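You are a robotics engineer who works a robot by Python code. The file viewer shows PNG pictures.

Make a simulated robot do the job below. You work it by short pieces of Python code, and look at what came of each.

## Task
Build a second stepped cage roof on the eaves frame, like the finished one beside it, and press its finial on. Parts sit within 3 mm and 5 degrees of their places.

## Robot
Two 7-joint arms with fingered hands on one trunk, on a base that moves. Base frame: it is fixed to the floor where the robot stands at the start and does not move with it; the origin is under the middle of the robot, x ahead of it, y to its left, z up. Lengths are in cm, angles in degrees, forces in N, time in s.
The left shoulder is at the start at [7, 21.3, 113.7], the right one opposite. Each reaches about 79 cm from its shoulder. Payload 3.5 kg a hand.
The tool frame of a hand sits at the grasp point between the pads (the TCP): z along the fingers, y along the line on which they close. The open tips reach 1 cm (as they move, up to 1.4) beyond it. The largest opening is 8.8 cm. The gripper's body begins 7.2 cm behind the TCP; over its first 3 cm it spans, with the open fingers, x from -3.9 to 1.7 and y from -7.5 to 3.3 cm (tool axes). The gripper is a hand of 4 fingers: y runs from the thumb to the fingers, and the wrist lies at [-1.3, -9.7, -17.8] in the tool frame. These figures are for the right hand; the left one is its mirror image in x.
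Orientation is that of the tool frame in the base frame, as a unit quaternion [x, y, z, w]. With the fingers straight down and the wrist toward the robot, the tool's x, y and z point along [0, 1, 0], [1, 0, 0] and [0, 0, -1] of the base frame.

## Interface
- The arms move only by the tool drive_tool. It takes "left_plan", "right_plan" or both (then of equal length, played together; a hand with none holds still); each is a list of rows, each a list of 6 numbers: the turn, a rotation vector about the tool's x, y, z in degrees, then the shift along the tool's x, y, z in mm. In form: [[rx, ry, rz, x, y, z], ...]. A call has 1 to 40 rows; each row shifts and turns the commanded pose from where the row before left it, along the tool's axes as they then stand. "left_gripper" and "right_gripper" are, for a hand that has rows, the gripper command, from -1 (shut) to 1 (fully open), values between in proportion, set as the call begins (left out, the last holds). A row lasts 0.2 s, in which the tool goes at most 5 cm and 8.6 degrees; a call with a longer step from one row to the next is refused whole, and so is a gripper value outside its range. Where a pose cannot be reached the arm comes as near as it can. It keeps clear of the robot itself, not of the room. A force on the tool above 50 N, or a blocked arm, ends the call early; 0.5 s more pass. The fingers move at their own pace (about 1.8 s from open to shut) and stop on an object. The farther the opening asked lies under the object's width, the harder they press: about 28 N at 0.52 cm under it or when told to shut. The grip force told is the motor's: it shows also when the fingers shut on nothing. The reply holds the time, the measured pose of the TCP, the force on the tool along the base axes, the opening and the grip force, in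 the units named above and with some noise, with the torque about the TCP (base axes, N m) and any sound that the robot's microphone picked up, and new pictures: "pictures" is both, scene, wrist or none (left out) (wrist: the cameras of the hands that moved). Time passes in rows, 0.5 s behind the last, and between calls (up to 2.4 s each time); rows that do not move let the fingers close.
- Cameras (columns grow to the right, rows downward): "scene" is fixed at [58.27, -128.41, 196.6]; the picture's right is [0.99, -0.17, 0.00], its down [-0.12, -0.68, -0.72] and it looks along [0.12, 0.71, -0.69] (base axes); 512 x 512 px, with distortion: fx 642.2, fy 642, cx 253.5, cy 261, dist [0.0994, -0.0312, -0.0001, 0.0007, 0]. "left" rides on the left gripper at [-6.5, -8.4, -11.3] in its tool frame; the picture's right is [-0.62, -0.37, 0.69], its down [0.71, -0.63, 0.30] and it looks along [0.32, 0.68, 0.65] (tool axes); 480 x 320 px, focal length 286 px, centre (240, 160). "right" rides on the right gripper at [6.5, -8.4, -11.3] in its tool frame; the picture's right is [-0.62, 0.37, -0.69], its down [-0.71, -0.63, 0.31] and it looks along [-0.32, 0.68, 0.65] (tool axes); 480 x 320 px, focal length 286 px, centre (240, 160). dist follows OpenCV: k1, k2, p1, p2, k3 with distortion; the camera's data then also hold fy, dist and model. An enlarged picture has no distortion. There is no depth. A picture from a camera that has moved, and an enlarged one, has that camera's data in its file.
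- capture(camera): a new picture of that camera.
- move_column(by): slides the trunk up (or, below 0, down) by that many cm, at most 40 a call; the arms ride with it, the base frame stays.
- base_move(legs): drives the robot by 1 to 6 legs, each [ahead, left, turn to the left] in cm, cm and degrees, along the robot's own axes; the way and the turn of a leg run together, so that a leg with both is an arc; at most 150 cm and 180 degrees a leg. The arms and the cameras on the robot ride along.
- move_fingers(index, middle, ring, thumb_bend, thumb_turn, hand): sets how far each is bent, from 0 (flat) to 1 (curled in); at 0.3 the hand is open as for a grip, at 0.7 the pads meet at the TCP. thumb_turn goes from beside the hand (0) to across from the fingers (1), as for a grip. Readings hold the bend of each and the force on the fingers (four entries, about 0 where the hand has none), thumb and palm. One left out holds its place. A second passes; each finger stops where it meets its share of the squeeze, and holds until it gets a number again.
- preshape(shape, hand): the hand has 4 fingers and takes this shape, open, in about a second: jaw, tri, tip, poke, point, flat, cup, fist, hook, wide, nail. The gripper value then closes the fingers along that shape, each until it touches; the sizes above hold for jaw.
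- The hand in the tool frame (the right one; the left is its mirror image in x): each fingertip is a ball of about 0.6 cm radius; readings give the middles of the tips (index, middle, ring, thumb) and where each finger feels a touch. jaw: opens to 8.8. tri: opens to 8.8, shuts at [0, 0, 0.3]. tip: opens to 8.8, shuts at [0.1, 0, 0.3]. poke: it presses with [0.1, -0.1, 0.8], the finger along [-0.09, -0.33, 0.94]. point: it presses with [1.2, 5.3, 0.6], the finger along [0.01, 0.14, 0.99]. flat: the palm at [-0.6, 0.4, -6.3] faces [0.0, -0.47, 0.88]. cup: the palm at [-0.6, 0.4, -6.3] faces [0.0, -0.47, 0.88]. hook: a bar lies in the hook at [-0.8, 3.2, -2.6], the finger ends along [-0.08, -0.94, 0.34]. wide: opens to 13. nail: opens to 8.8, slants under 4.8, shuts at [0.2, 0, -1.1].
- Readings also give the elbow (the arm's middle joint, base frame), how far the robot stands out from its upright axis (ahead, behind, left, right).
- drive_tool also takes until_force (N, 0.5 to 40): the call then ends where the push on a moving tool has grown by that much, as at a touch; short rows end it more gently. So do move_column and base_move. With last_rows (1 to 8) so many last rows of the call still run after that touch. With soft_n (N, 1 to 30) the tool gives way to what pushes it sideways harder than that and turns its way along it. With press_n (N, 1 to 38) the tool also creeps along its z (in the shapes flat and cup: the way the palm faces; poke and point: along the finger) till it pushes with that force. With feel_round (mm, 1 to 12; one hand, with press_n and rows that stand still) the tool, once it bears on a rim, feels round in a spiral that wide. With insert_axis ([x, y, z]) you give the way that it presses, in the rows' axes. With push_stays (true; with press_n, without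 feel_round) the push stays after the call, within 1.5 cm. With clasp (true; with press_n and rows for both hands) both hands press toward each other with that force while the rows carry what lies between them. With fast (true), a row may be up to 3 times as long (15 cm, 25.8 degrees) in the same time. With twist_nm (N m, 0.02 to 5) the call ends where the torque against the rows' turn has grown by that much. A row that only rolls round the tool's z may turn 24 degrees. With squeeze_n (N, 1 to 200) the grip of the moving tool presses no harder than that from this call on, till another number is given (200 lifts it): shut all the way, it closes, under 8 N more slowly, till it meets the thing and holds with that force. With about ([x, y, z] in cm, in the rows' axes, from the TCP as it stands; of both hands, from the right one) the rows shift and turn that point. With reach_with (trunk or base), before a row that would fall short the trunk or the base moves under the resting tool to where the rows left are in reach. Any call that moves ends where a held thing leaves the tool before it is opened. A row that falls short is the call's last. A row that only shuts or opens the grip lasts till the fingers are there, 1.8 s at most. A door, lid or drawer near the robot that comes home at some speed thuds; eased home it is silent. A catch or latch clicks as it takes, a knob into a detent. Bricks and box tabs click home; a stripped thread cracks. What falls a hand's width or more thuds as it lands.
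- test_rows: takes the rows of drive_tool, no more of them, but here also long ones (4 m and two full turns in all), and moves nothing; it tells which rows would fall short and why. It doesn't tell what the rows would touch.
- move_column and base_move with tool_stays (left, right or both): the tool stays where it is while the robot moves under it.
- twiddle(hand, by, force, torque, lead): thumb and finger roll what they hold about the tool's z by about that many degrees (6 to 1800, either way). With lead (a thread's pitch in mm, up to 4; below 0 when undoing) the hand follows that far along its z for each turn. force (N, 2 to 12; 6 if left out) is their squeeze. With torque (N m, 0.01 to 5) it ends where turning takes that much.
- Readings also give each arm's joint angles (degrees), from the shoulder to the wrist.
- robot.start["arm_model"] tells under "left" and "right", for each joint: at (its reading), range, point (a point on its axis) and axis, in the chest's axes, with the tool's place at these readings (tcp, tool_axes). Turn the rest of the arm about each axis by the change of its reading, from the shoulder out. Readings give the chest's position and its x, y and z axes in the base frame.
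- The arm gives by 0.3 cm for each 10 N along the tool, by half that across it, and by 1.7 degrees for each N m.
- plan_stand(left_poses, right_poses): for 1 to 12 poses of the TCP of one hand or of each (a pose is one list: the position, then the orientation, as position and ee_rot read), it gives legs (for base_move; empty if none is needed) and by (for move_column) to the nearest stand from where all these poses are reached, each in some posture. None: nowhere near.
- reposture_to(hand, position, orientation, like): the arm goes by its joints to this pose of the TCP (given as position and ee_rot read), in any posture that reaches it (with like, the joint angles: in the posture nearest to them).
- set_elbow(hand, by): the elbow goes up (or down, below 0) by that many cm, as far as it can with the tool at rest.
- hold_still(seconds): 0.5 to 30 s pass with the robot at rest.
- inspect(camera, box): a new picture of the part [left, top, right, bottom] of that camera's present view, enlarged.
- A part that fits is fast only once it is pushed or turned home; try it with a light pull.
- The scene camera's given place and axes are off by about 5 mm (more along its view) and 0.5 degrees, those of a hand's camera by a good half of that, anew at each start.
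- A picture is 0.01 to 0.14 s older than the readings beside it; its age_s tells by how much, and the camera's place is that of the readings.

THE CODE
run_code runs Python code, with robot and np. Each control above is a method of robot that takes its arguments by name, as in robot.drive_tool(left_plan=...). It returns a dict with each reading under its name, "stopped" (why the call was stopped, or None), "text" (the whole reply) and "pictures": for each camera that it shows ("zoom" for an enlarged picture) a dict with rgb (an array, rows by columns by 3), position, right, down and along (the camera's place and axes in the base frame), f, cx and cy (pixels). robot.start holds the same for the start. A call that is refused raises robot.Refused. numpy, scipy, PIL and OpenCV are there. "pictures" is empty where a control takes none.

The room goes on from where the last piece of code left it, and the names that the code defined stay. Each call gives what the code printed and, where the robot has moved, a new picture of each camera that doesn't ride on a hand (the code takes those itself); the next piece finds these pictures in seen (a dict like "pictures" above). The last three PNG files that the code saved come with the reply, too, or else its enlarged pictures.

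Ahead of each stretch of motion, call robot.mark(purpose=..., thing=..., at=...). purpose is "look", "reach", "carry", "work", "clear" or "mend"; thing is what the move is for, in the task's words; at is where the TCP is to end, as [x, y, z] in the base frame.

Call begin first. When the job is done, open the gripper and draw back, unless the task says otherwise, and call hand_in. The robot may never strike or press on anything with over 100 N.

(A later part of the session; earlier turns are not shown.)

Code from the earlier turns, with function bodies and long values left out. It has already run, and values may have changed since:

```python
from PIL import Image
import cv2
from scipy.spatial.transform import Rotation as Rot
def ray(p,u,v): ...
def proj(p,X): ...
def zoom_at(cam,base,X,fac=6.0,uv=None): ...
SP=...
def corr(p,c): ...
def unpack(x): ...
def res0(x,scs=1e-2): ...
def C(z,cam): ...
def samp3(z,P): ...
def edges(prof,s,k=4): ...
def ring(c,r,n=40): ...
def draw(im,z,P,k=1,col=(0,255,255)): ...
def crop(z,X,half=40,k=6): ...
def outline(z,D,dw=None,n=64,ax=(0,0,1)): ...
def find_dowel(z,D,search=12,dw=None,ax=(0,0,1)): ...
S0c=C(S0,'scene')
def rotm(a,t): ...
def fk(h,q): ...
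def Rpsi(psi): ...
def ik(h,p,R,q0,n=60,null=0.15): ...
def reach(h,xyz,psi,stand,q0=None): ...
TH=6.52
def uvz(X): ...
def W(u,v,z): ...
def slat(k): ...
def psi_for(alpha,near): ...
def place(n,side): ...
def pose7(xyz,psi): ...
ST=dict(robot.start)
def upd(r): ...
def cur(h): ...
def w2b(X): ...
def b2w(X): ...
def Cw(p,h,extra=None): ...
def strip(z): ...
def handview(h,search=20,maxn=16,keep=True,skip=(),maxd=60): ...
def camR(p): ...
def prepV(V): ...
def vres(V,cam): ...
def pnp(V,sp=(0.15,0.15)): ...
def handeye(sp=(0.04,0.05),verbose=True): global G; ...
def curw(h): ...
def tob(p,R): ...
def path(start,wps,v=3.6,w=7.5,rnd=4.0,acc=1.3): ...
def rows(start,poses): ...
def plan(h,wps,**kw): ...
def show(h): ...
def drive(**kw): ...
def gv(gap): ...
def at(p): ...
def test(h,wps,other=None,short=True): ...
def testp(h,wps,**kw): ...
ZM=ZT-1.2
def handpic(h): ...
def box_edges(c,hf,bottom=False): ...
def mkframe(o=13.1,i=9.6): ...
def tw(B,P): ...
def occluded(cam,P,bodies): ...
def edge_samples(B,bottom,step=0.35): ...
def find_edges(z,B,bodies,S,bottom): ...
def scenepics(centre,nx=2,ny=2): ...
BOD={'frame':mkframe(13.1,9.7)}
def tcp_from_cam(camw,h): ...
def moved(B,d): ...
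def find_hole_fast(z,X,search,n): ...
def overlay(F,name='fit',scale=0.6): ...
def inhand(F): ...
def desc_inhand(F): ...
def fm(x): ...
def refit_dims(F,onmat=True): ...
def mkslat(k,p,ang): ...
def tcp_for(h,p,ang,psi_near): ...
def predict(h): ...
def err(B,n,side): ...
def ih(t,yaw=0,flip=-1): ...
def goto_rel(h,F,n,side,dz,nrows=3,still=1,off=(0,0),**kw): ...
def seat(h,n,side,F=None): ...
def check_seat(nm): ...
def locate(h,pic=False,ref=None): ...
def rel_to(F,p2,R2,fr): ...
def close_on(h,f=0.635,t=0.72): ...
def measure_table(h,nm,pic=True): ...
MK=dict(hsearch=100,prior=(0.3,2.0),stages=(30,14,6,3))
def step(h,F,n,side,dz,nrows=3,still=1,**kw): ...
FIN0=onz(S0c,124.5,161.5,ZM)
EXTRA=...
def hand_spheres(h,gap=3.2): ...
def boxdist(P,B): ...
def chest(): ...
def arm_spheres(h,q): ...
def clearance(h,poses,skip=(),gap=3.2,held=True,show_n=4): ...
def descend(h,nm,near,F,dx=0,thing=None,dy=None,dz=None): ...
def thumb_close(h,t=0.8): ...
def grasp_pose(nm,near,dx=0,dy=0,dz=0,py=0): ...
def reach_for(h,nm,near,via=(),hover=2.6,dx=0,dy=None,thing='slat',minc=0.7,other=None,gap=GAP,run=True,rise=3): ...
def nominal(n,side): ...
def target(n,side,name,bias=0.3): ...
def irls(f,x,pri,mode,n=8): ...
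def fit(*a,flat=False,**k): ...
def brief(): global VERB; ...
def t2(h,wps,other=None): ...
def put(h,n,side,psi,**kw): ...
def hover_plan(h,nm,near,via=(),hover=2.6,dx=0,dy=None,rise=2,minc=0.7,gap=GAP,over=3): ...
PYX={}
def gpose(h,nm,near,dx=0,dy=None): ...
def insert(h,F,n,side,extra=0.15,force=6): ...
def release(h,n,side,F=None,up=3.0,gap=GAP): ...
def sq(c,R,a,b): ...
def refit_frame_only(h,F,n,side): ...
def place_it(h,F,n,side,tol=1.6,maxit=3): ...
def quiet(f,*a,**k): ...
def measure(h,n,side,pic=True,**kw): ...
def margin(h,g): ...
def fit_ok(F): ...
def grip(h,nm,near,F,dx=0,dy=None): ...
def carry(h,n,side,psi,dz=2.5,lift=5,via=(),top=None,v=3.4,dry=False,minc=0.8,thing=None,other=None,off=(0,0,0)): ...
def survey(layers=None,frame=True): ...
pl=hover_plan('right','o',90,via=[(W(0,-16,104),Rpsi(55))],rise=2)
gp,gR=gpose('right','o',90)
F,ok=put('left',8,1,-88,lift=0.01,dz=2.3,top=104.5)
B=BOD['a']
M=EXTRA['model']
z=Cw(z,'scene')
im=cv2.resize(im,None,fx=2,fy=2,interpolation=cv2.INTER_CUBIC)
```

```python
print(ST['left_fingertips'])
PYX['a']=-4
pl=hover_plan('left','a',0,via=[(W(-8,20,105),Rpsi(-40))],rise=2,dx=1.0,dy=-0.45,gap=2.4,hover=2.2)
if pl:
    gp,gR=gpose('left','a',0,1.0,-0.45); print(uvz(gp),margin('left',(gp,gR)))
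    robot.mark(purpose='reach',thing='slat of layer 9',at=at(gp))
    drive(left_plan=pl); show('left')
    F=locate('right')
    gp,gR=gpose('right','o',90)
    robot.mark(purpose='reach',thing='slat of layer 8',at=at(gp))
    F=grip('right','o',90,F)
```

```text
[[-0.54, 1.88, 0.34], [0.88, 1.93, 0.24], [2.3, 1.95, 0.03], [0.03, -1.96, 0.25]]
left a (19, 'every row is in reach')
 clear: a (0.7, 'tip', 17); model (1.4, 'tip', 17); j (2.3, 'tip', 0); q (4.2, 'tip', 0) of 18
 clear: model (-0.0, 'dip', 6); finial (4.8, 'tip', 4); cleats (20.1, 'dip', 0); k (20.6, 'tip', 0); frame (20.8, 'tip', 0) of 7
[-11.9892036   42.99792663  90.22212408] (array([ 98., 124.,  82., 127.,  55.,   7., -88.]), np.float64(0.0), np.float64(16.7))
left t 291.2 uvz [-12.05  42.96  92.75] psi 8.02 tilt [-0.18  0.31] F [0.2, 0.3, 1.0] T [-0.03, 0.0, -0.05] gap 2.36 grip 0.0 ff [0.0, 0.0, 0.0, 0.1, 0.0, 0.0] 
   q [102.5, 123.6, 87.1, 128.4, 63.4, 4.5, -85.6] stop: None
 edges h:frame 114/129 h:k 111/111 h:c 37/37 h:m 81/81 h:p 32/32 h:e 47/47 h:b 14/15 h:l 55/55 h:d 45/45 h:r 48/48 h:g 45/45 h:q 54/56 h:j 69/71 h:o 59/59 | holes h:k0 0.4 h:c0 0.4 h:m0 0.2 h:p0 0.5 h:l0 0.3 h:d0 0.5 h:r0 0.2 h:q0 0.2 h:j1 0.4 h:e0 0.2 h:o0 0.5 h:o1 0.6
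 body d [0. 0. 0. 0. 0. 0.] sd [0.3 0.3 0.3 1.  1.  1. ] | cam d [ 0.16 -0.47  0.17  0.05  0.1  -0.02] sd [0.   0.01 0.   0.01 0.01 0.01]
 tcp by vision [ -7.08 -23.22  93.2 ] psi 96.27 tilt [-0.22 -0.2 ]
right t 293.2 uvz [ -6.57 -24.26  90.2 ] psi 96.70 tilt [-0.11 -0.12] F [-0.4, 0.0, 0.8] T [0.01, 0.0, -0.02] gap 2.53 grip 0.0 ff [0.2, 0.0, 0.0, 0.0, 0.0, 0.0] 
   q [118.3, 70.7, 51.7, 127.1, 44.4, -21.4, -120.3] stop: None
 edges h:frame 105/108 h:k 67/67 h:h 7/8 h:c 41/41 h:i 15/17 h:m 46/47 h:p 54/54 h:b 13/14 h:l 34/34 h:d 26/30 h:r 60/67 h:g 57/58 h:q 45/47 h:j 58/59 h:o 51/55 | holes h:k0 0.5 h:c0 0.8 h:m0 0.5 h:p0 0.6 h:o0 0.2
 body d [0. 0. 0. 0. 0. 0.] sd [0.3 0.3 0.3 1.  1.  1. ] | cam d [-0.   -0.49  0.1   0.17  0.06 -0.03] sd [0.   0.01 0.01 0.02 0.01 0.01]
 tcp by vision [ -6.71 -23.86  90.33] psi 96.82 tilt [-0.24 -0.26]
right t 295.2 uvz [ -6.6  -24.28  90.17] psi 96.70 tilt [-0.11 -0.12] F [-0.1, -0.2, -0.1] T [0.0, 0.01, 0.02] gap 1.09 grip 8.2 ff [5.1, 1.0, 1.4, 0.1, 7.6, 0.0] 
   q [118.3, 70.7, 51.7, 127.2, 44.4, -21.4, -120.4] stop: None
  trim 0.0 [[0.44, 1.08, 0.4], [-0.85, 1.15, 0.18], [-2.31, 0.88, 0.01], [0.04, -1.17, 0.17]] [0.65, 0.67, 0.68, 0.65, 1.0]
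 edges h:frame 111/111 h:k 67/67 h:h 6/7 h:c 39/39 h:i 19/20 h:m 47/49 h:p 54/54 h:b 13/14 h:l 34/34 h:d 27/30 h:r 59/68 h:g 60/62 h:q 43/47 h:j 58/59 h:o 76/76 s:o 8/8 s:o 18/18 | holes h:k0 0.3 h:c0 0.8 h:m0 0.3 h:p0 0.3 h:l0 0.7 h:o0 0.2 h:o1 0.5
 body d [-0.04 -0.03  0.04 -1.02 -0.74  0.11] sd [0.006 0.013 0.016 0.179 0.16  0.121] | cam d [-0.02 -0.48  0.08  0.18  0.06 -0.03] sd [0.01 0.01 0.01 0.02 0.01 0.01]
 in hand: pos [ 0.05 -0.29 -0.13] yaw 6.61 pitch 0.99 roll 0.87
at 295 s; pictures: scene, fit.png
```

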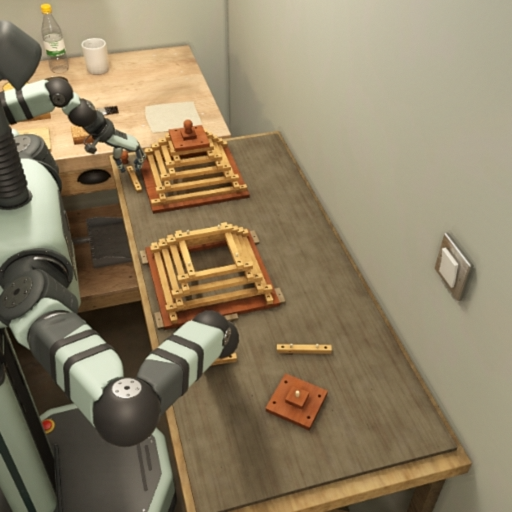

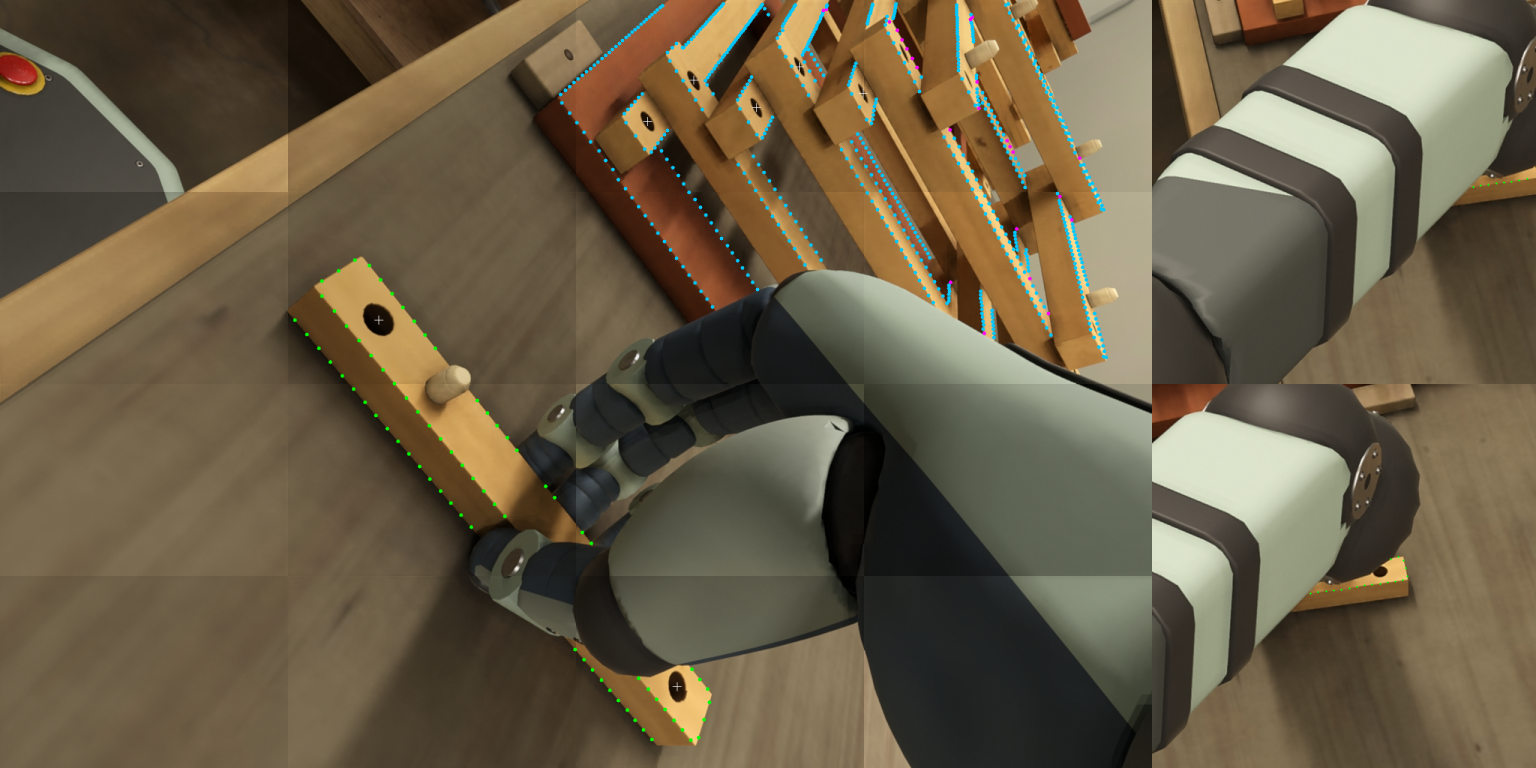

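```python
F,ok=put('right',8,-1,100,lift=13,dz=2.3,top=104.5,off=(0,-0.33,0))
```

```text
(14, 'every row is in reach')
 clear: g (1.2, 'load', 11); q (1.2, 'load', 11); r (2.6, 'load', 11); g (3.1, 'tip', 11) of 12
right t 298.1 uvz [ -0.13  -4.56 102.4 ] psi 103.36 tilt [-1.11  0.56] F [0.0, -0.5, -0.2] T [0.01, 0.0, -0.01] gap 1.09 grip 7.6 ff [5.2, 0.7, 1.3, 0.0, 7.1, 0.0] 
   q [119.7, 31.2, 69.9, 108.7, 36.5, -31.2, -91.5] stop: None
   [[0.59, 1.11, 0.27], [-0.93, 1.07, 0.37], [-2.32, 0.77, -0.02], [-0.03, -1.14, 0.11]] [0.66, 0.66, 0.69, 0.65, 1.0]
 edges h:frame 56/60 h:k 45/45 h:c 37/37 h:f 9/9 h:m 44/44 h:p 39/59 h:e 10/11 h:l 65/67 h:d 11/11 h:r 61/65 h:g 12/12 h:q 58/58 h:j 39/39 h:o 71/71 s:o 6/6 s:o 14/14 | holes h:d0 0.3 h:j0 0.2 h:o0 0.4 h:o1 0.5 s:o1 0.2 s:o1 0.2 h:l0 1.0 h:r0 0.3 h:q0 0.5
 body d [-0.1   0.46 -0.03  0.74 -0.3  -0.14] sd [0.004 0.011 0.015 0.184 0.17  0.126] | cam d [ 0.06 -0.46  0.24  0.03  0.04  0.07] sd [0.01 0.   0.   0.01 0.02 0.01]
 in hand: pos [ 0.01 -0.32 -0.14] yaw 6.78 pitch 1.36 roll 0.20
 hole errors mm (u,v,z): -end [-1.94  1.65 24.91] +end [-1.94  1.58 25.56] roll 0.63
 move [ 0.58  0.42 -0.02 -2.04 -1.86 12.72]
right t 299.2 uvz [  0.08  -4.79 100.98] psi 103.25 tilt [-1.17  0.09] F [0.1, 0.1, -0.6] T [-0.05, -0.02, 0.01] gap 1.09 grip 7.9 ff [5.2, 0.5, 1.3, 0.0, 7.0, 0.0] 
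   q [118.6, 31.0, 68.5, 108.6, 36.0, -30.1, -92.6] stop: None
   [[0.59, 1.11, 0.27], [-0.93, 1.07, 0.37], [-2.32, 0.77, -0.02], [-0.03, -1.14, 0.11]] [0.66, 0.66, 0.69, 0.65, 1.0]
 edges h:frame 58/64 h:k 46/46 h:c 43/43 h:f 9/9 h:m 43/44 h:p 50/64 h:e 11/11 h:l 68/71 h:d 10/10 h:r 61/68 h:g 11/11 h:q 56/56 h:j 37/37 h:o 71/71 s:o 5/6 s:o 14/14 | holes h:d0 0.4 h:j0 0.4 h:o0 0.3 h:o1 0.4 s:o1 0.1 s:o1 0.2 h:l0 0.9 h:r0 0.2 h:g0 1.4 h:q0 0.6
 body d [-0.15  0.45  0.04 -0.15 -0.1   0.14] sd [0.004 0.011 0.015 0.184 0.166 0.124] | cam d [ 0.1  -0.51  0.2  -0.02  0.08  0.13] sd [0.01 0.   0.   0.01 0.02 0.01]
 in hand: pos [ 0.01 -0.32 -0.14] yaw 6.79 pitch 1.37 roll 0.26
 hole errors mm (u,v,z): -end [-0.06 -0.96 11.53] +end [-0.06 -1.03 12.09] roll 0.02
 worst 1.03 mm, grip drift 0.07 deg
  >> ["stopped in row 7 (right hand): the force on the tool changed by as much as was asked; the commanded pose now lies on the row's line, as far along as the tool got"]
right t 301.1 uvz [  0.26  -4.69 100.45] psi 103.36 tilt [-1.63  0.15] F [-0.2, -0.1, 1.9] T [0.01, -0.02, 0.0] gap 1.03 grip 7.6 ff [4.8, 0.8, 1.6, 0.1, 7.7, 0.0] 
   q [117.9, 30.5, 68.0, 107.8, 35.5, -30.3, -92.9] stop: stopped in row 7 (right hand): the force on the tool changed by as much as was asked; the commanded pose now lies on the row's line, as far along as the tool got
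 edges h:frame 53/54 h:k 45/45 h:c 42/42 h:f 10/10 h:m 44/44 h:p 42/62 h:e 10/10 h:l 64/71 h:d 10/10 h:r 57/68 h:g 0/11 h:q 57/58 h:j 38/38 h:o 72/74 s:o 7/7 s:o 12/13 | holes h:d0 0.4 h:j0 0.5 h:o0 0.2 h:o1 0.4 s:o1 0.2 s:o1 0.4 h:l0 2.1 h:r0 0.8 h:q0 0.4
 body d [-0.2   0.46  0.12 -0.14 -0.08  0.93] sd [0.004 0.011 0.015 0.179 0.165 0.122] | cam d [ 0.02 -0.54  0.31  0.1  -0.11  0.04] sd [0.01 0.   0.   0.01 0.02 0.01]
 in hand: pos [ 0.   -0.32 -0.21] yaw 5.85 pitch 1.45 roll 0.31
 hole errors mm (u,v,z): -end [ 0.98 -0.72  7.47] +end [0.96 0.8  7.14] roll 0.09
 NOT SEATED
at 301 s; pictures: scene, fit.png
```

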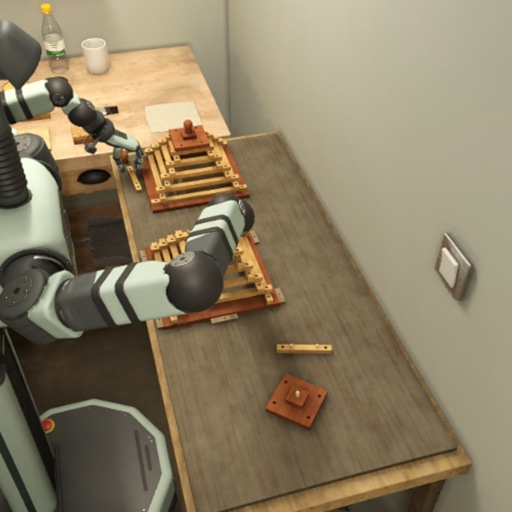

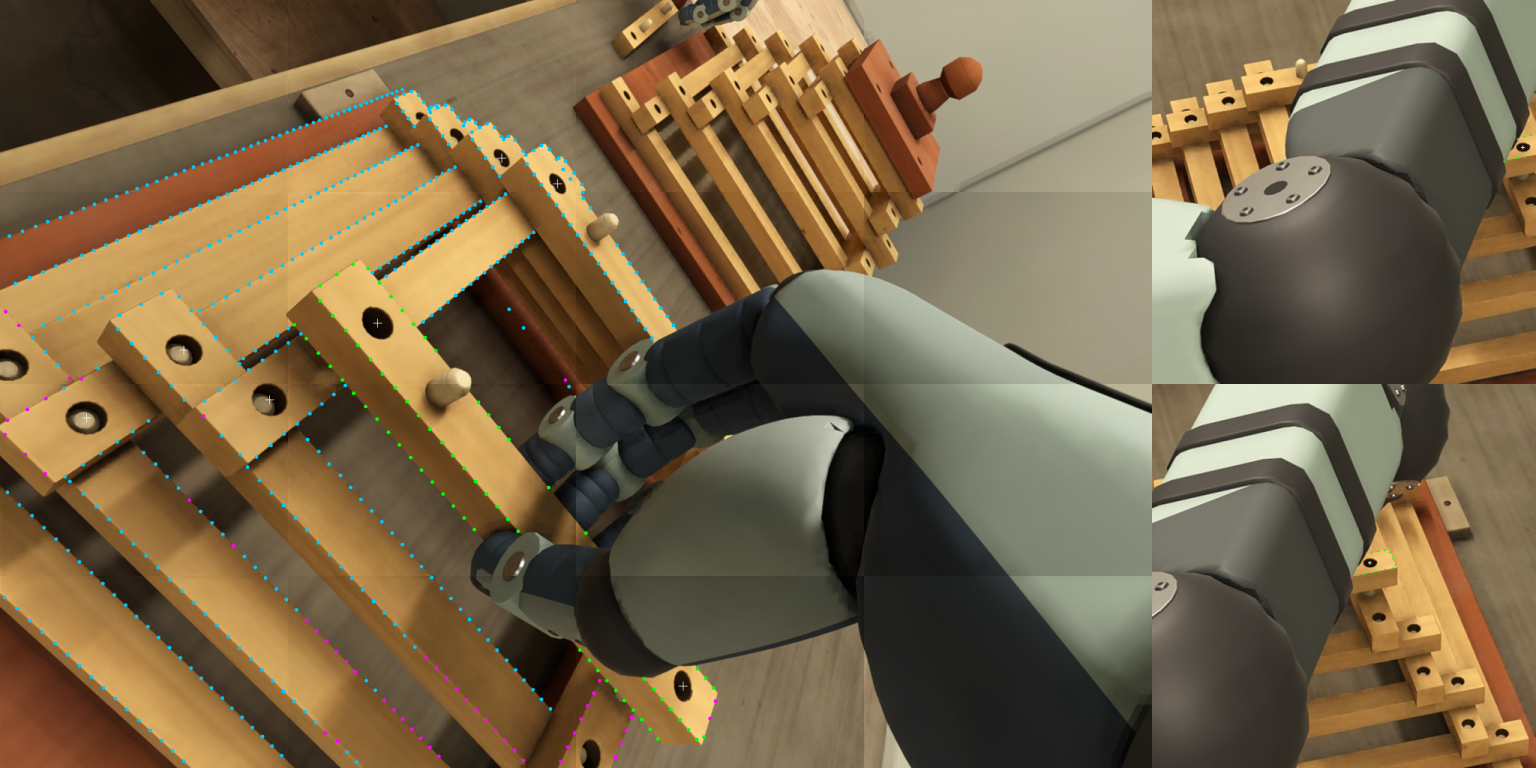

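```python
robot.mark(purpose='carry',thing='slat of layer 8',at=at(curw('right')[0]-[0,0,0.75]))
pl=goto_rel('right',F,8,-1,0.74,nrows=1,still=0,off=(-0.02,0)); print(np.round(pl,2))
R2=F['tcp'][1]@Rot.from_rotvec(np.radians(pl[0][:3])).as_matrix()
pl+=[[0,0,0]+[float(10*x) for x in R2.T@np.array([0,0,-s])] for s in (0.03,0.12,0.2,0.22,0.2,0.12)]+[[0.]*6]
r=drive(right_plan=pl,until_force=6); show('right'); F=measure('right',8,-1,**MK)
```

```text
[[ 0.08 -0.17  0.81  1.15  0.12 -0.06]]
right t 303.2 uvz [ 0.08 -4.7  99.56] psi 102.67 tilt [-1.27 -0.03] F [-0.4, 0.5, 2.3] T [-0.01, 0.0, -0.01] gap 0.84 grip 7.1 ff [2.6, 0.3, 1.1, 0.0, 3.8, 0.0] 
   q [117.3, 30.6, 67.4, 108.7, 35.0, -28.3, -92.7] stop: None
 edges h:frame 54/56 h:k 43/43 h:c 41/41 h:f 10/10 h:m 42/44 h:p 57/62 h:e 11/11 h:l 66/67 h:d 9/10 h:r 58/69 h:g 8/8 h:q 53/56 h:j 38/38 h:o 72/74 s:o 6/7 s:o 12/12 | holes h:d0 0.5 h:j0 0.6 h:o0 0.6 s:o1 0.3 s:o1 0.6 h:l0 2.8 h:r0 1.1 h:q0 5.4
 body d [-0.13  0.47  0.12  0.63 -0.39 -0.63] sd [0.004 0.012 0.016 0.186 0.17  0.128] | cam d [ 0.09 -0.51  0.22  0.1   0.01  0.15] sd [0.01 0.   0.   0.01 0.02 0.01]
 in hand: pos [ 0.03 -0.33 -0.24] yaw 6.42 pitch 1.97 roll -0.31
 hole errors mm (u,v,z): -end [ 0.19  0.53 -1.45] +end [ 0.19  0.29 -0.23] roll 0.54
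at 303 s; pictures: scene, fit.png
```

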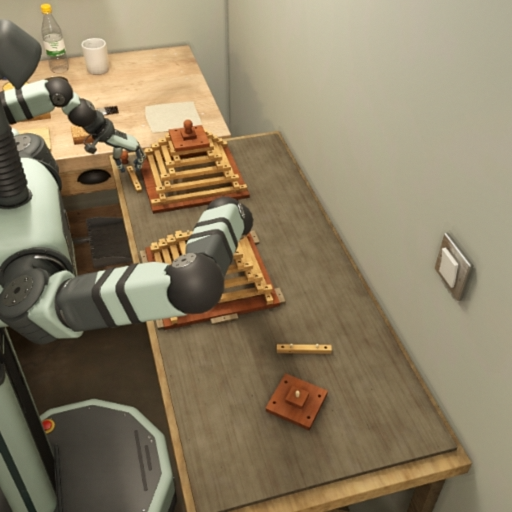

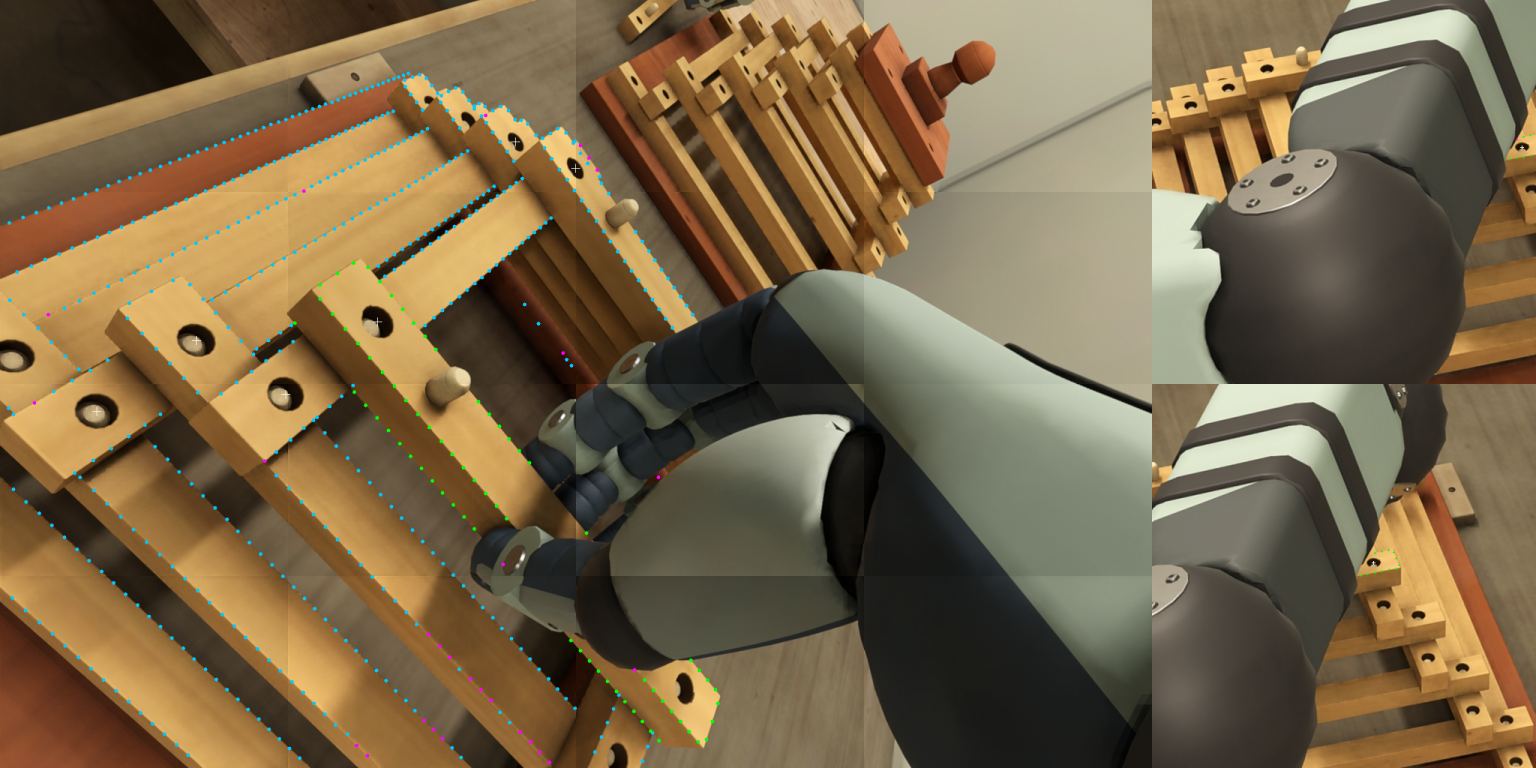

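```python
release('right',8,-1,F)
print(np.degrees(np.arctan2(BOD['n']['R'][1,0],BOD['n']['R'][0,0])))
pl=hover_plan('right','n',80,via=[(W(8,-17,103),Rpsi(92))],rise=1.5)
if pl:
    gp,gR=gpose('right','n',80); print(margin('right',(gp,gR)))
    robot.mark(purpose='reach',thing='slat of layer 9',at=at(gp))
    drive(right_plan=pl); show('right')
def dev():
    for k,B in sorted([(k,B) for k,B in BOD.items() if 'placed' in B and k in SP],key=lambda kb:kb[1]['placed']):
        N=mkslat(k,*nominal(*B['placed'])); Hn=tw(N,N['holes']); Hb=tw(B,B['holes'])
        if np.dot(B['R'][:,0],N['R'][:,0])<0: Hb=Hb[::-1]
        print(k,B['placed'],(10*(uvz(Hb)-uvz(Hn))[:,:2]).round(1).tolist(),end='; ')
    print()
quiet(survey,[6,7,8],frame=False); dev()
FL=locate('left',pic=True); print(ST['left_fingertips'])
```

```text
right t 306.2 uvz [  0.01  -4.78 102.48] psi 102.67 tilt [-1.38 -0.04] F [-0.6, 0.4, 0.7] T [0.02, 0.0, 0.03] gap 2.52 grip 0.2 ff [0.1, 0.0, 0.1, 0.1, 0.1, 0.0] 
   q [120.7, 31.0, 68.8, 108.4, 36.1, -31.8, -90.6] stop: None
-9.865925960120624
right n (13, 'every row is in reach')
 clear: n (1.8, 'thumb', 11); o (2.2, 'tip', 2); g (3.4, 'tip', 2); r (4.3, 'tip', 2) of 12
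 clear: cap (5.0, 't3', 6); b (8.3, 'dip', 0); frame (8.6, 'pip', 6); i (8.6, 'tip', 0); h (8.8, 'pip', 6) of 7
(array([ 108.,   40.,   49.,   74.,   29.,  -44., -117.]), np.float64(0.0), np.float64(54.5))
right t 309.3 uvz [ 14.24 -26.11  92.76] psi 86.83 tilt [ 0.22 -0.24] F [-0.4, 0.2, -0.2] T [0.0, 0.01, 0.0] gap 2.52 grip 0.0 ff [0.1, 0.0, 0.1, 0.0, 0.0, 0.1] 
   q [110.9, 41.5, 51.4, 75.9, 35.0, -43.9, -117.6] stop: None
k (1, -1) [[-0.2, 0.2], [-0.1, 0.2]]; h (1, 1) [[-0.2, -0.3], [-0.1, -0.3]]; c (2, -1) [[0.1, -0.0], [0.1, -0.3]]; f (2, 1) [[-0.1, 0.0], [-0.1, -0.0]]; m (3, -1) [[0.2, -0.3], [-0.4, -0.4]]; i (3, 1) [[0.4, -0.5], [-0.4, -0.5]]; p (4, -1) [[0.1, -0.6], [0.1, -0.2]]; e (4, 1) [[-0.5, -0.4], [-0.5, -0.2]]; l (5, -1) [[0.1, -1.1], [-0.5, -1.1]]; b (5, 1) [[0.1, -0.8], [-0.5, -0.8]]; r (6, -1) [[0.5, -1.3], [0.5, -0.7]]; d (6, 1) [[-0.3, -1.5], [-0.3, -1.0]]; q (7, -1) [[0.7, -1.5], [-0.3, -1.5]]; g (7, 1) [[0.7, -1.1], [-0.3, -1.1]]; o (8, -1) [[0.6, -1.9], [0.6, -1.4]]; j (8, 1) [[-0.2, -1.4], [-0.2, -0.8]]; 
 edges h:a 45/46 | holes h:a1 0.1
 body d [0. 0. 0. 0. 0. 0.] sd [0.3 0.3 0.3 1.  1.  1. ] | cam d [-0.2   0.18  0.07  0.06  0.06  0.06] sd [0.06 0.05 0.05 0.18 0.18 0.08]
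 tcp by vision [-11.85  43.15  92.71] psi 8.02 tilt [-0.16  0.23]
[[-0.54, 1.88, 0.34], [0.88, 1.93, 0.24], [2.3, 1.95, 0.03], [0.03, -1.96, 0.25]]
at 309 s; pictures: scene, fit.png
```

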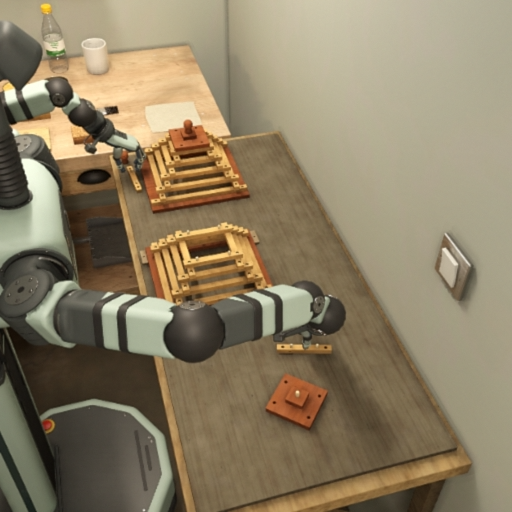

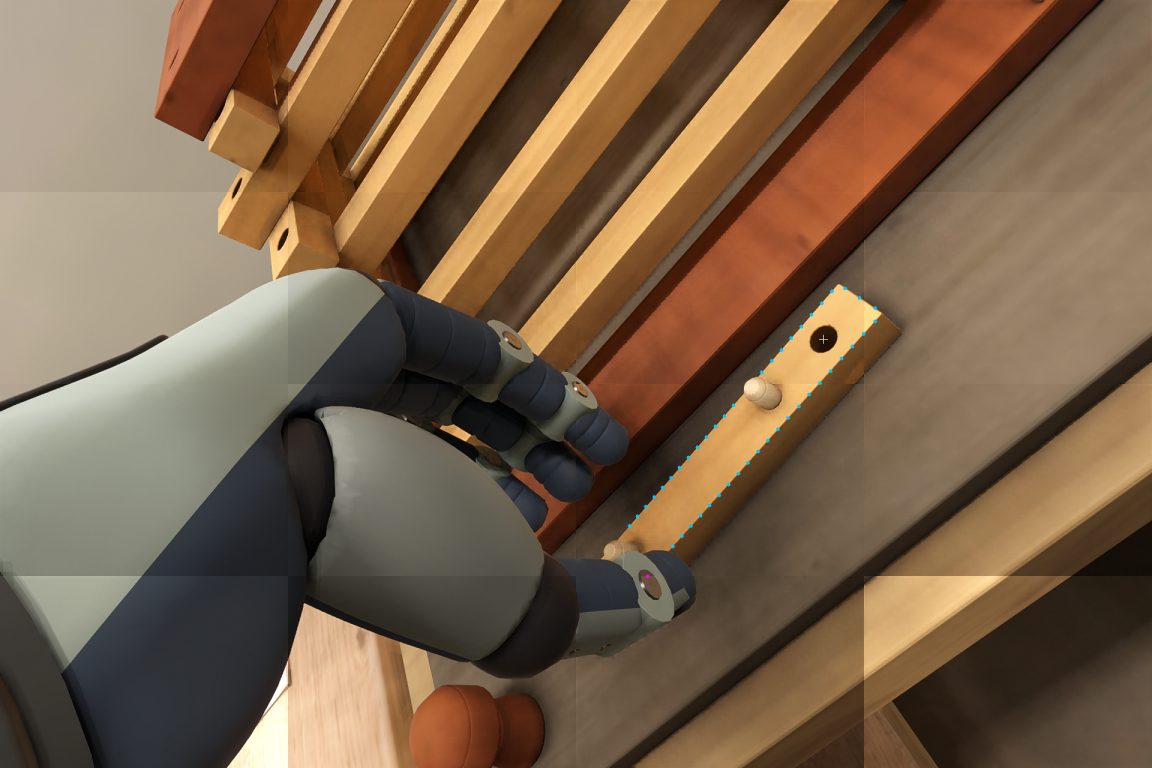

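```python
cam=FL['cam']; im=np.ascontiguousarray(cam['rgb']).copy()
draw(im,cam,sq(M['p'],M['R'],13.1,13.1)[[0,3]]*1.0*np.array([[1],[1]])+0*M['p']) if False else None
E_=np.array([tw(M,np.array([-13.1,t,0])) for t in np.linspace(-10,10,30)]); draw(im,cam,E_)
E_=np.array([tw(M,np.array([-13.1,t,-1.2])) for t in np.linspace(-10,10,30)]); draw(im,cam,E_)
p,R=FL['tcp']
for t in ST['left_fingertips']:
    X=p+R@np.array(t); u,v=proj(cam,X)[0]; rr=0.6*cam['f']/np.linalg.norm(X-cam['position']); cv2.circle(im,(int(u),int(v)),int(rr),(255,255,0),1)
Image.fromarray(im[400:1280,600:1500]).save('a.png')
# index finger joints: screws on the side that faces the camera
for nm_,(u,v) in dict(dip=(579/.6,390/.6),pip=(512/.6,341/.6)).items():
    d=R.T@ray(cam,u,v); o_=R.T@(cam['position']-p); s=(-0.54-0.62-o_[0])/d[0]; print(nm_,(o_+s*d).round(2))
FINPICS=[cam,Cw(zoom_at('scene',S0c,np.r_[FIN0[:2],ZM+2]),'scene')]
X=np.r_[FIN0[:2],ZM+2]
c1=crop(FINPICS[0],X,half=150,k=2); c2=crop(FINPICS[1],X,half=75,k=4)
Image.fromarray(np.hstack([c1['rgb'],c2['rgb']])).save('b.png')
```

```text
dip [-1.16  2.35 -0.94]
pip [-1.16  3.32 -2.64]
at 309 s; pictures: a.png, b.png
```

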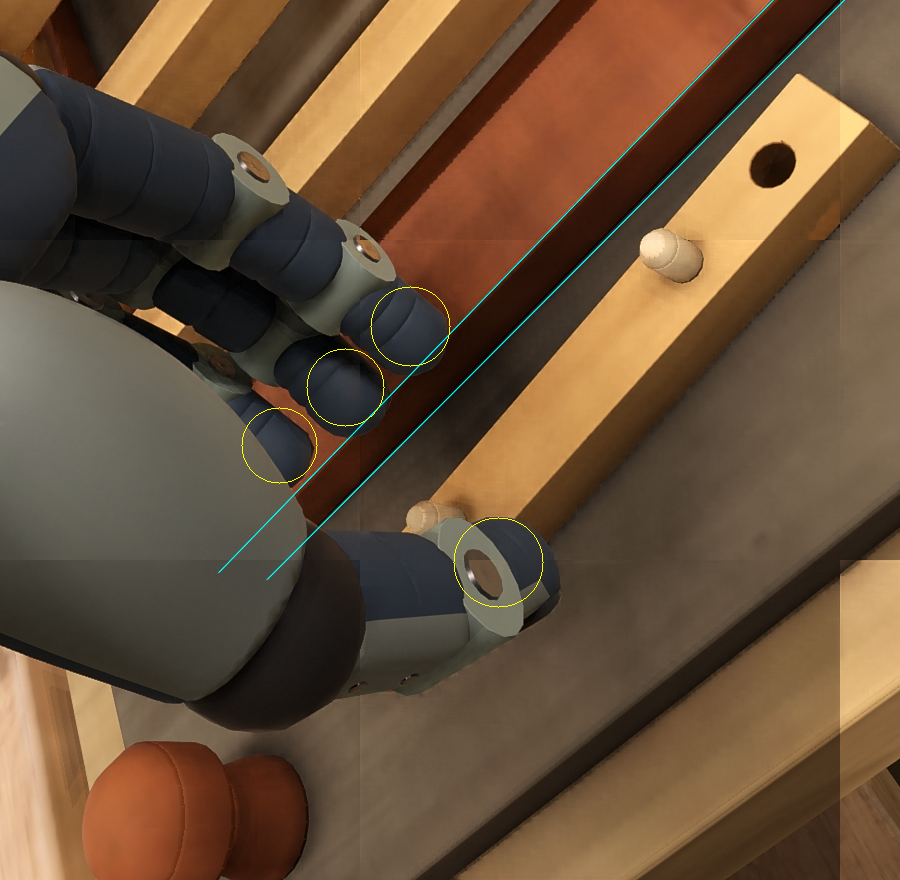

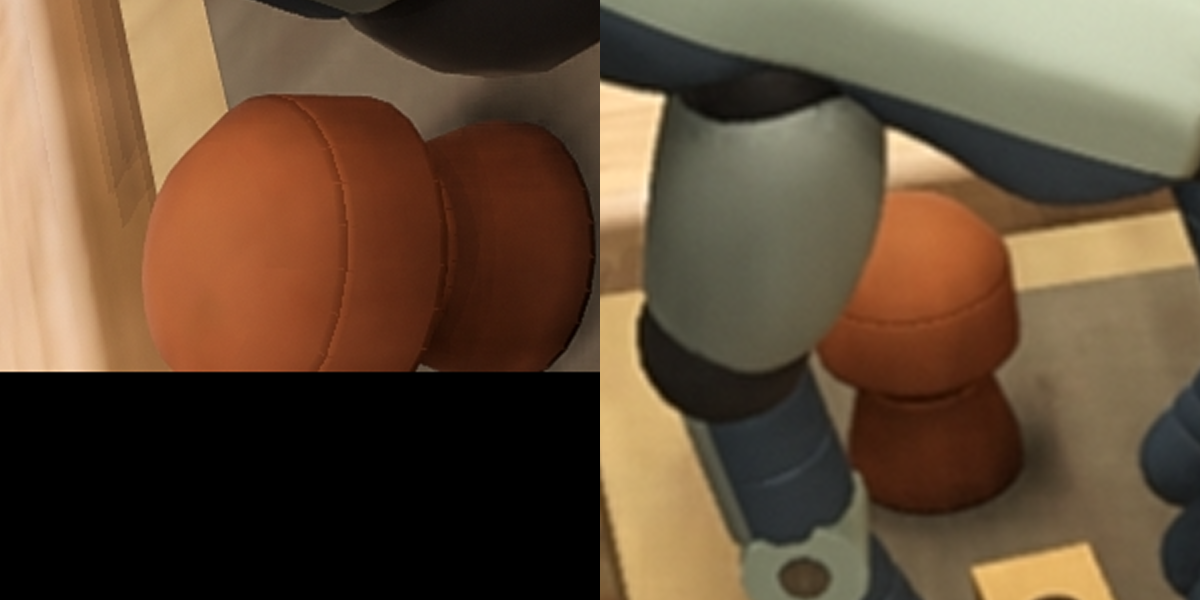

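```python
gp,gR=gpose('left','a',0,1.0,-0.3)
robot.mark(purpose='reach',thing='slat of layer 9',at=at(gp))
F=grip('left','a',0,FL,dx=1.0,dy=-0.3)
if F: FINPICS.append(F['cam'])
```

```text
left t 310.5 uvz [-11.88  42.8   90.36] psi 7.86 tilt [-0.02  0.32] F [-0.4, -1.1, 4.1] T [0.04, -0.07, 0.01] gap 2.33 grip 0.1 ff [0.0, 3.4, 0.0, 0.0, 0.0, 0.1] 
   q [102.8, 124.6, 80.9, 127.9, 58.3, 7.3, -88.9] stop: None
touching [None, [0.93, 3.09, 0.08], None, None]
at 311 s; pictures: scene
```

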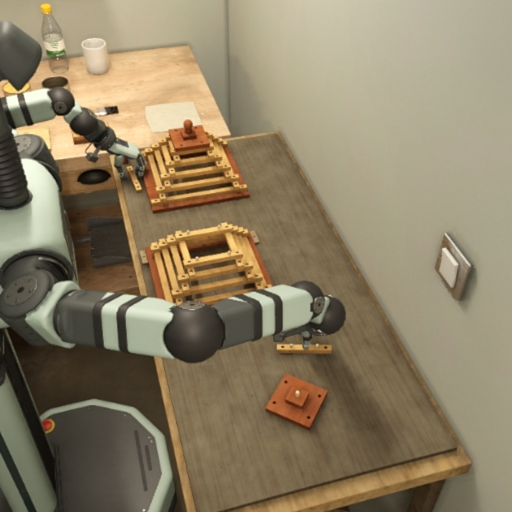

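```python
FL=locate('left',pic=True); print(ST['left_fingertips'],ST['left_bend'])
p,R=FL['tcp']; print('slat in tool',R.T@(BOD['a']['p']-p),'target',uvz(gp))
z=Cw(zoom_at('scene',S0c,BOD['a']['p']+[0,1,0],fac=6),'scene'); im=cv2.resize(np.ascontiguousarray(z['rgb']),None,fx=2,fy=2,interpolation=cv2.INTER_CUBIC)
draw(im,z,sq(BOD['a']['p'],BOD['a']['R'],SP['a']/2+1.187,0.693),k=2); draw(im,z,sq(M['p'],M['R'],13.1,13.1),k=2); Image.fromarray(im).save('a.png')
```

```text
edges h:a 35/35 | holes h:a1 0.1
 body d [0. 0. 0. 0. 0. 0.] sd [0.3 0.3 0.3 1.  1.  1. ] | cam d [-0.12 -0.    0.11  0.02  0.02  0.03] sd [0.06 0.05 0.07 0.18 0.19 0.08]
 tcp by vision [-11.8   42.99  90.34] psi 7.97 tilt [0.06 0.28]
[[-0.54, 1.88, 0.34], [0.89, 1.73, 0.29], [2.3, 1.95, 0.03], [0.03, -1.96, 0.25]] [0.58, 0.59, 0.59, 0.59, 1.0]
slat in tool [-0.95187087  0.33224145 -0.04389599] target [-11.83994554  43.01282739  90.22212408]
at 311 s; pictures: fit.png, a.png
```

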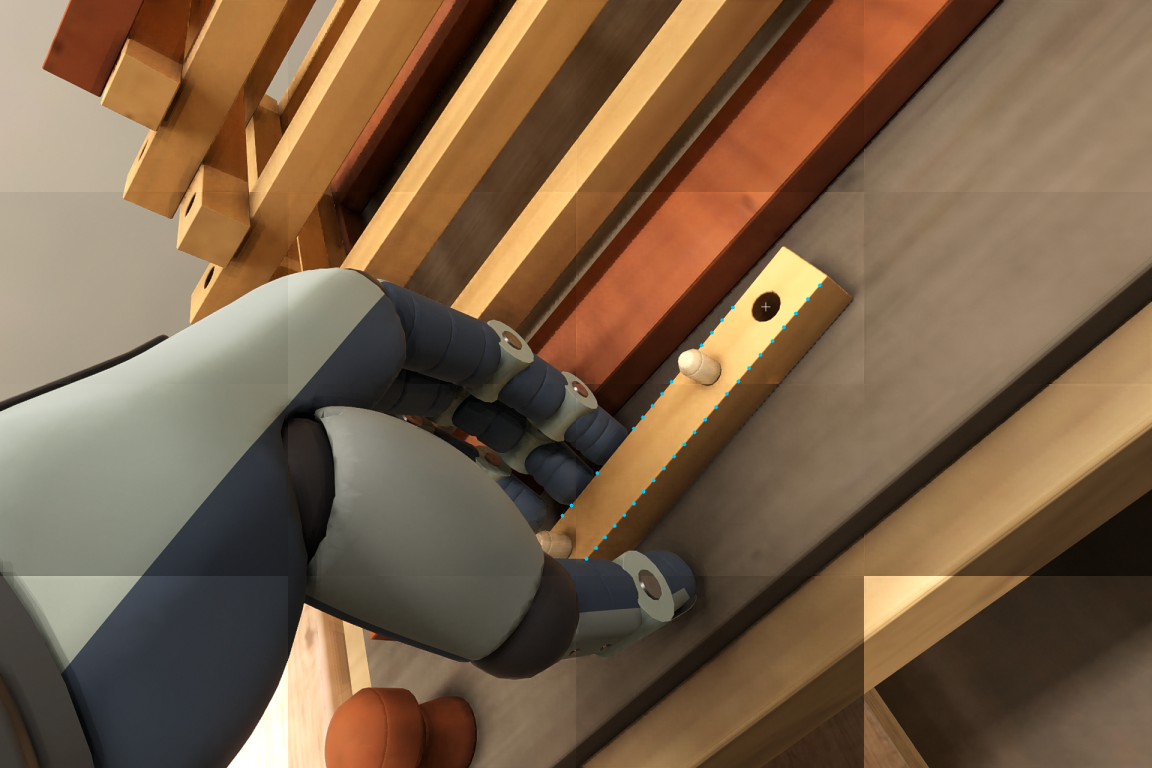

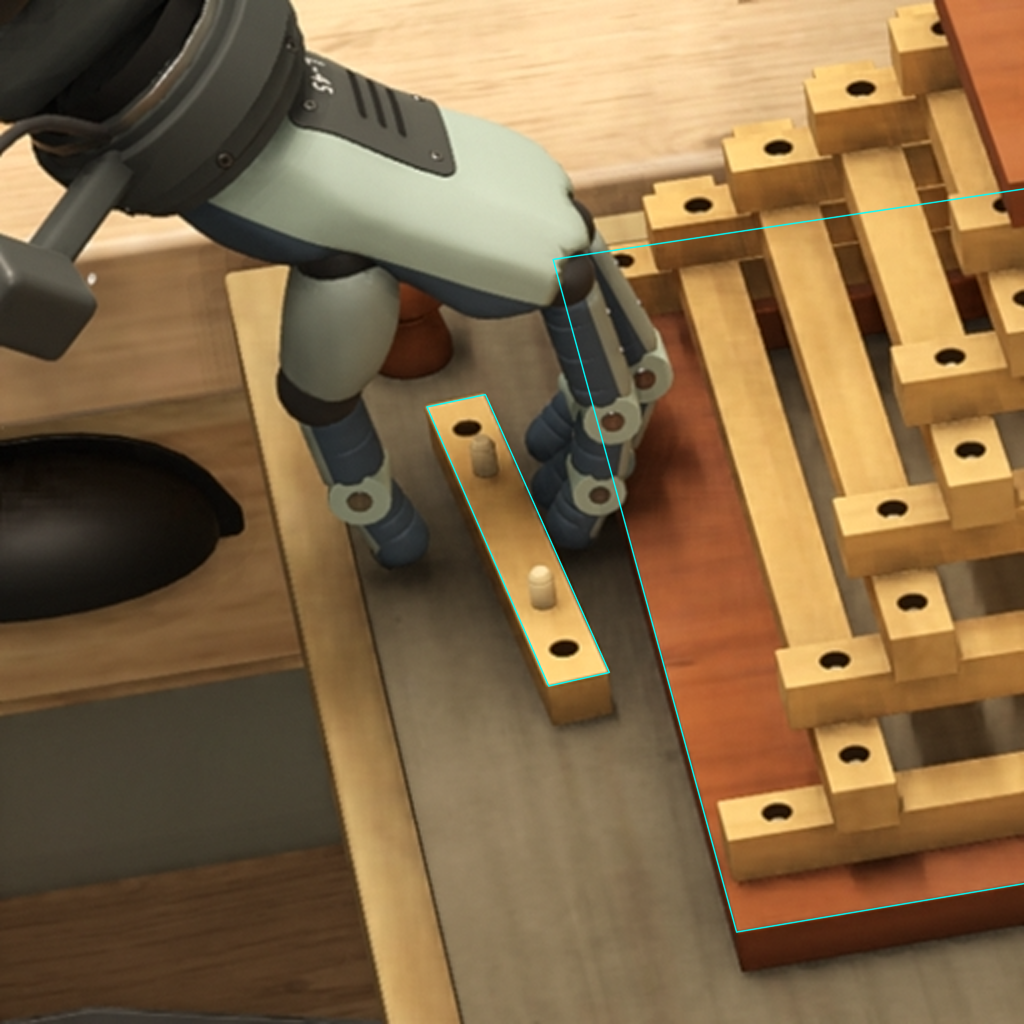

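```python
robot.mark(purpose='reach',thing='slat of layer 9',at=at(gp))
drive(left_plan=[[0,0,0,0,-2.5,1.2]]+[[0.]*6]*5,left_gripper=gv(0.75),squeeze_n=8); show('left'); print(ST['left_fingertips'],ST['left_bend'],ST.get('left_touch'))
F=measure_table('left','a')
```

```text
left t 311.9 uvz [-12.34  42.79  90.07] psi 7.86 tilt [-0.26  0.23] F [0.6, 0.3, 0.7] T [0.0, 0.01, -0.02] gap 1.35 grip 7.9 ff [5.4, 0.3, 1.4, 0.1, 6.6, 0.0] 
   q [102.7, 125.0, 80.5, 128.2, 58.2, 7.4, -89.1] stop: None
[[-0.49, 1.13, 0.42], [0.89, 1.11, 0.23], [2.47, 0.85, 0.01], [-0.09, -1.23, 0.09]] [0.66, 0.66, 0.68, 0.63, 1.0] [[-0.56, 0.84, 0.41], None, [2.34, 0.33, -0.03], [-0.04, -0.64, 0.19]]
 edges h:a 57/58 s:a 53/53 s:a 51/51 | holes h:a1 0.3 s:a0 0.1 s:a1 0.0 s:a0 0.0 s:a1 0.0
 body d [-0.75 -0.22  0.09 -0.45  0.54  1.61] sd [0.006 0.092 0.066 0.079 0.235 0.04 ] | cam d [-0.19  0.06 -0.05  0.01  0.08 -0.04] sd [0.04 0.08 0.08 0.14 0.14 0.07]
 in hand: pos [-0.96 -0.01 -0.23] yaw -5.84 pitch 0.59 roll 0.44
at 312 s; pictures: scene, fit.png
```

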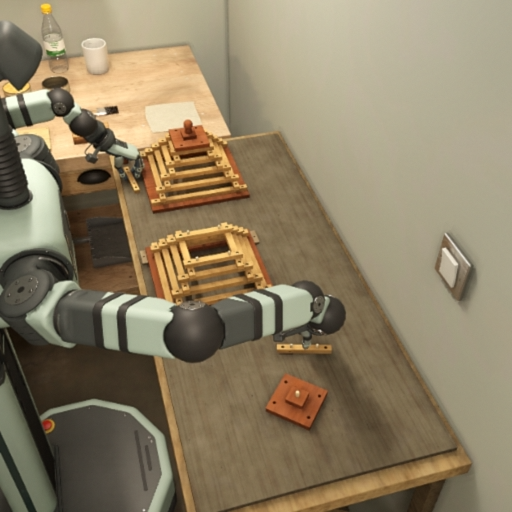

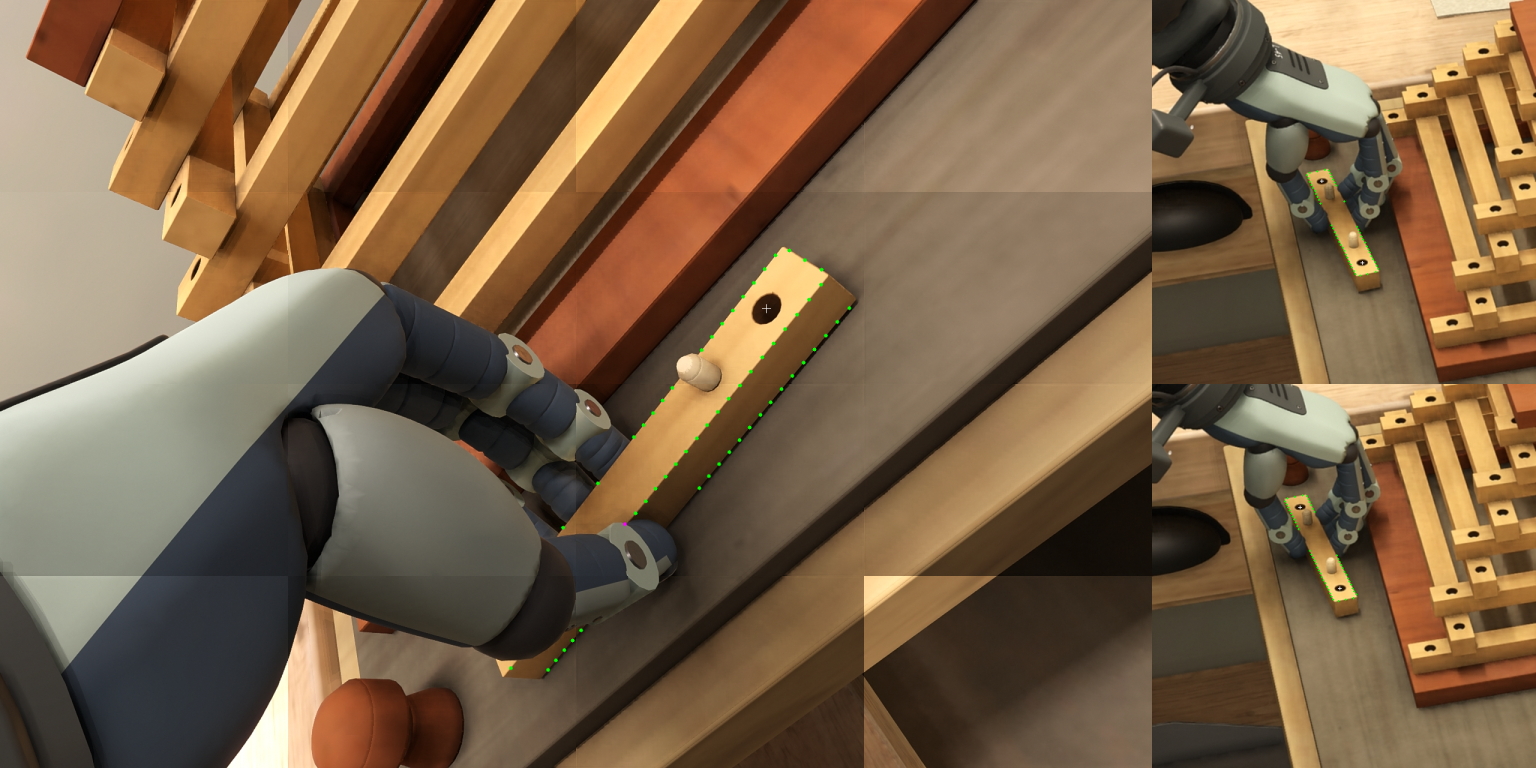

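```python
FINPICS.append(F['cam'])
kwc=dict(lift=9,dz=2.3,top=106,via=[(W(-10,24,105),Rpsi(5))])
carry('left',9,1,0,dry=True,**kwc)
tp,ta=target(9,1,'a'); g_=tcp_for('left',tp,ta,0); print(uvz(g_[0]),margin('left',g_))
F,ok=put('left',9,1,0,**kwc)
```

```text
(21, 'left hand would fall short: row 7, 8, 9, 10, 11, 12, 13, 14, 15, 16, 17, 18, 19 (row 7: joint 4 at its end (1 is at the shoulder); short by 2.1 cm and 0.0 degrees; another posture of the arm reaches the last pose; with reach_with the robot looks for a place from which the rows are in reach)')
 clear: j (1.2, 'load', 18); o (1.2, 'load', 18); j (2.1, 'tip', 18); model (2.4, 'tip', 0) of 19
not run []
[  3.71935017   0.86169639 100.95547798] (array([137.,  14.,  59., 124.,  58.,   8.,  10.]), np.float64(0.0), np.float64(20.4))
(21, 'left hand would fall short: row 7, 8, 9, 10, 11, 12, 13, 14, 15, 16, 17, 18, 19 (row 7: joint 4 at its end (1 is at the shoulder); short by 2.1 cm and 0.0 degrees; another posture of the arm reaches the last pose; with reach_with the robot looks for a place from which the rows are in reach)')
 clear: j (1.2, 'load', 18); o (1.2, 'load', 18); j (2.1, 'tip', 18); model (2.4, 'tip', 0) of 19
not run []
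at 312 s; pictures: scene
```

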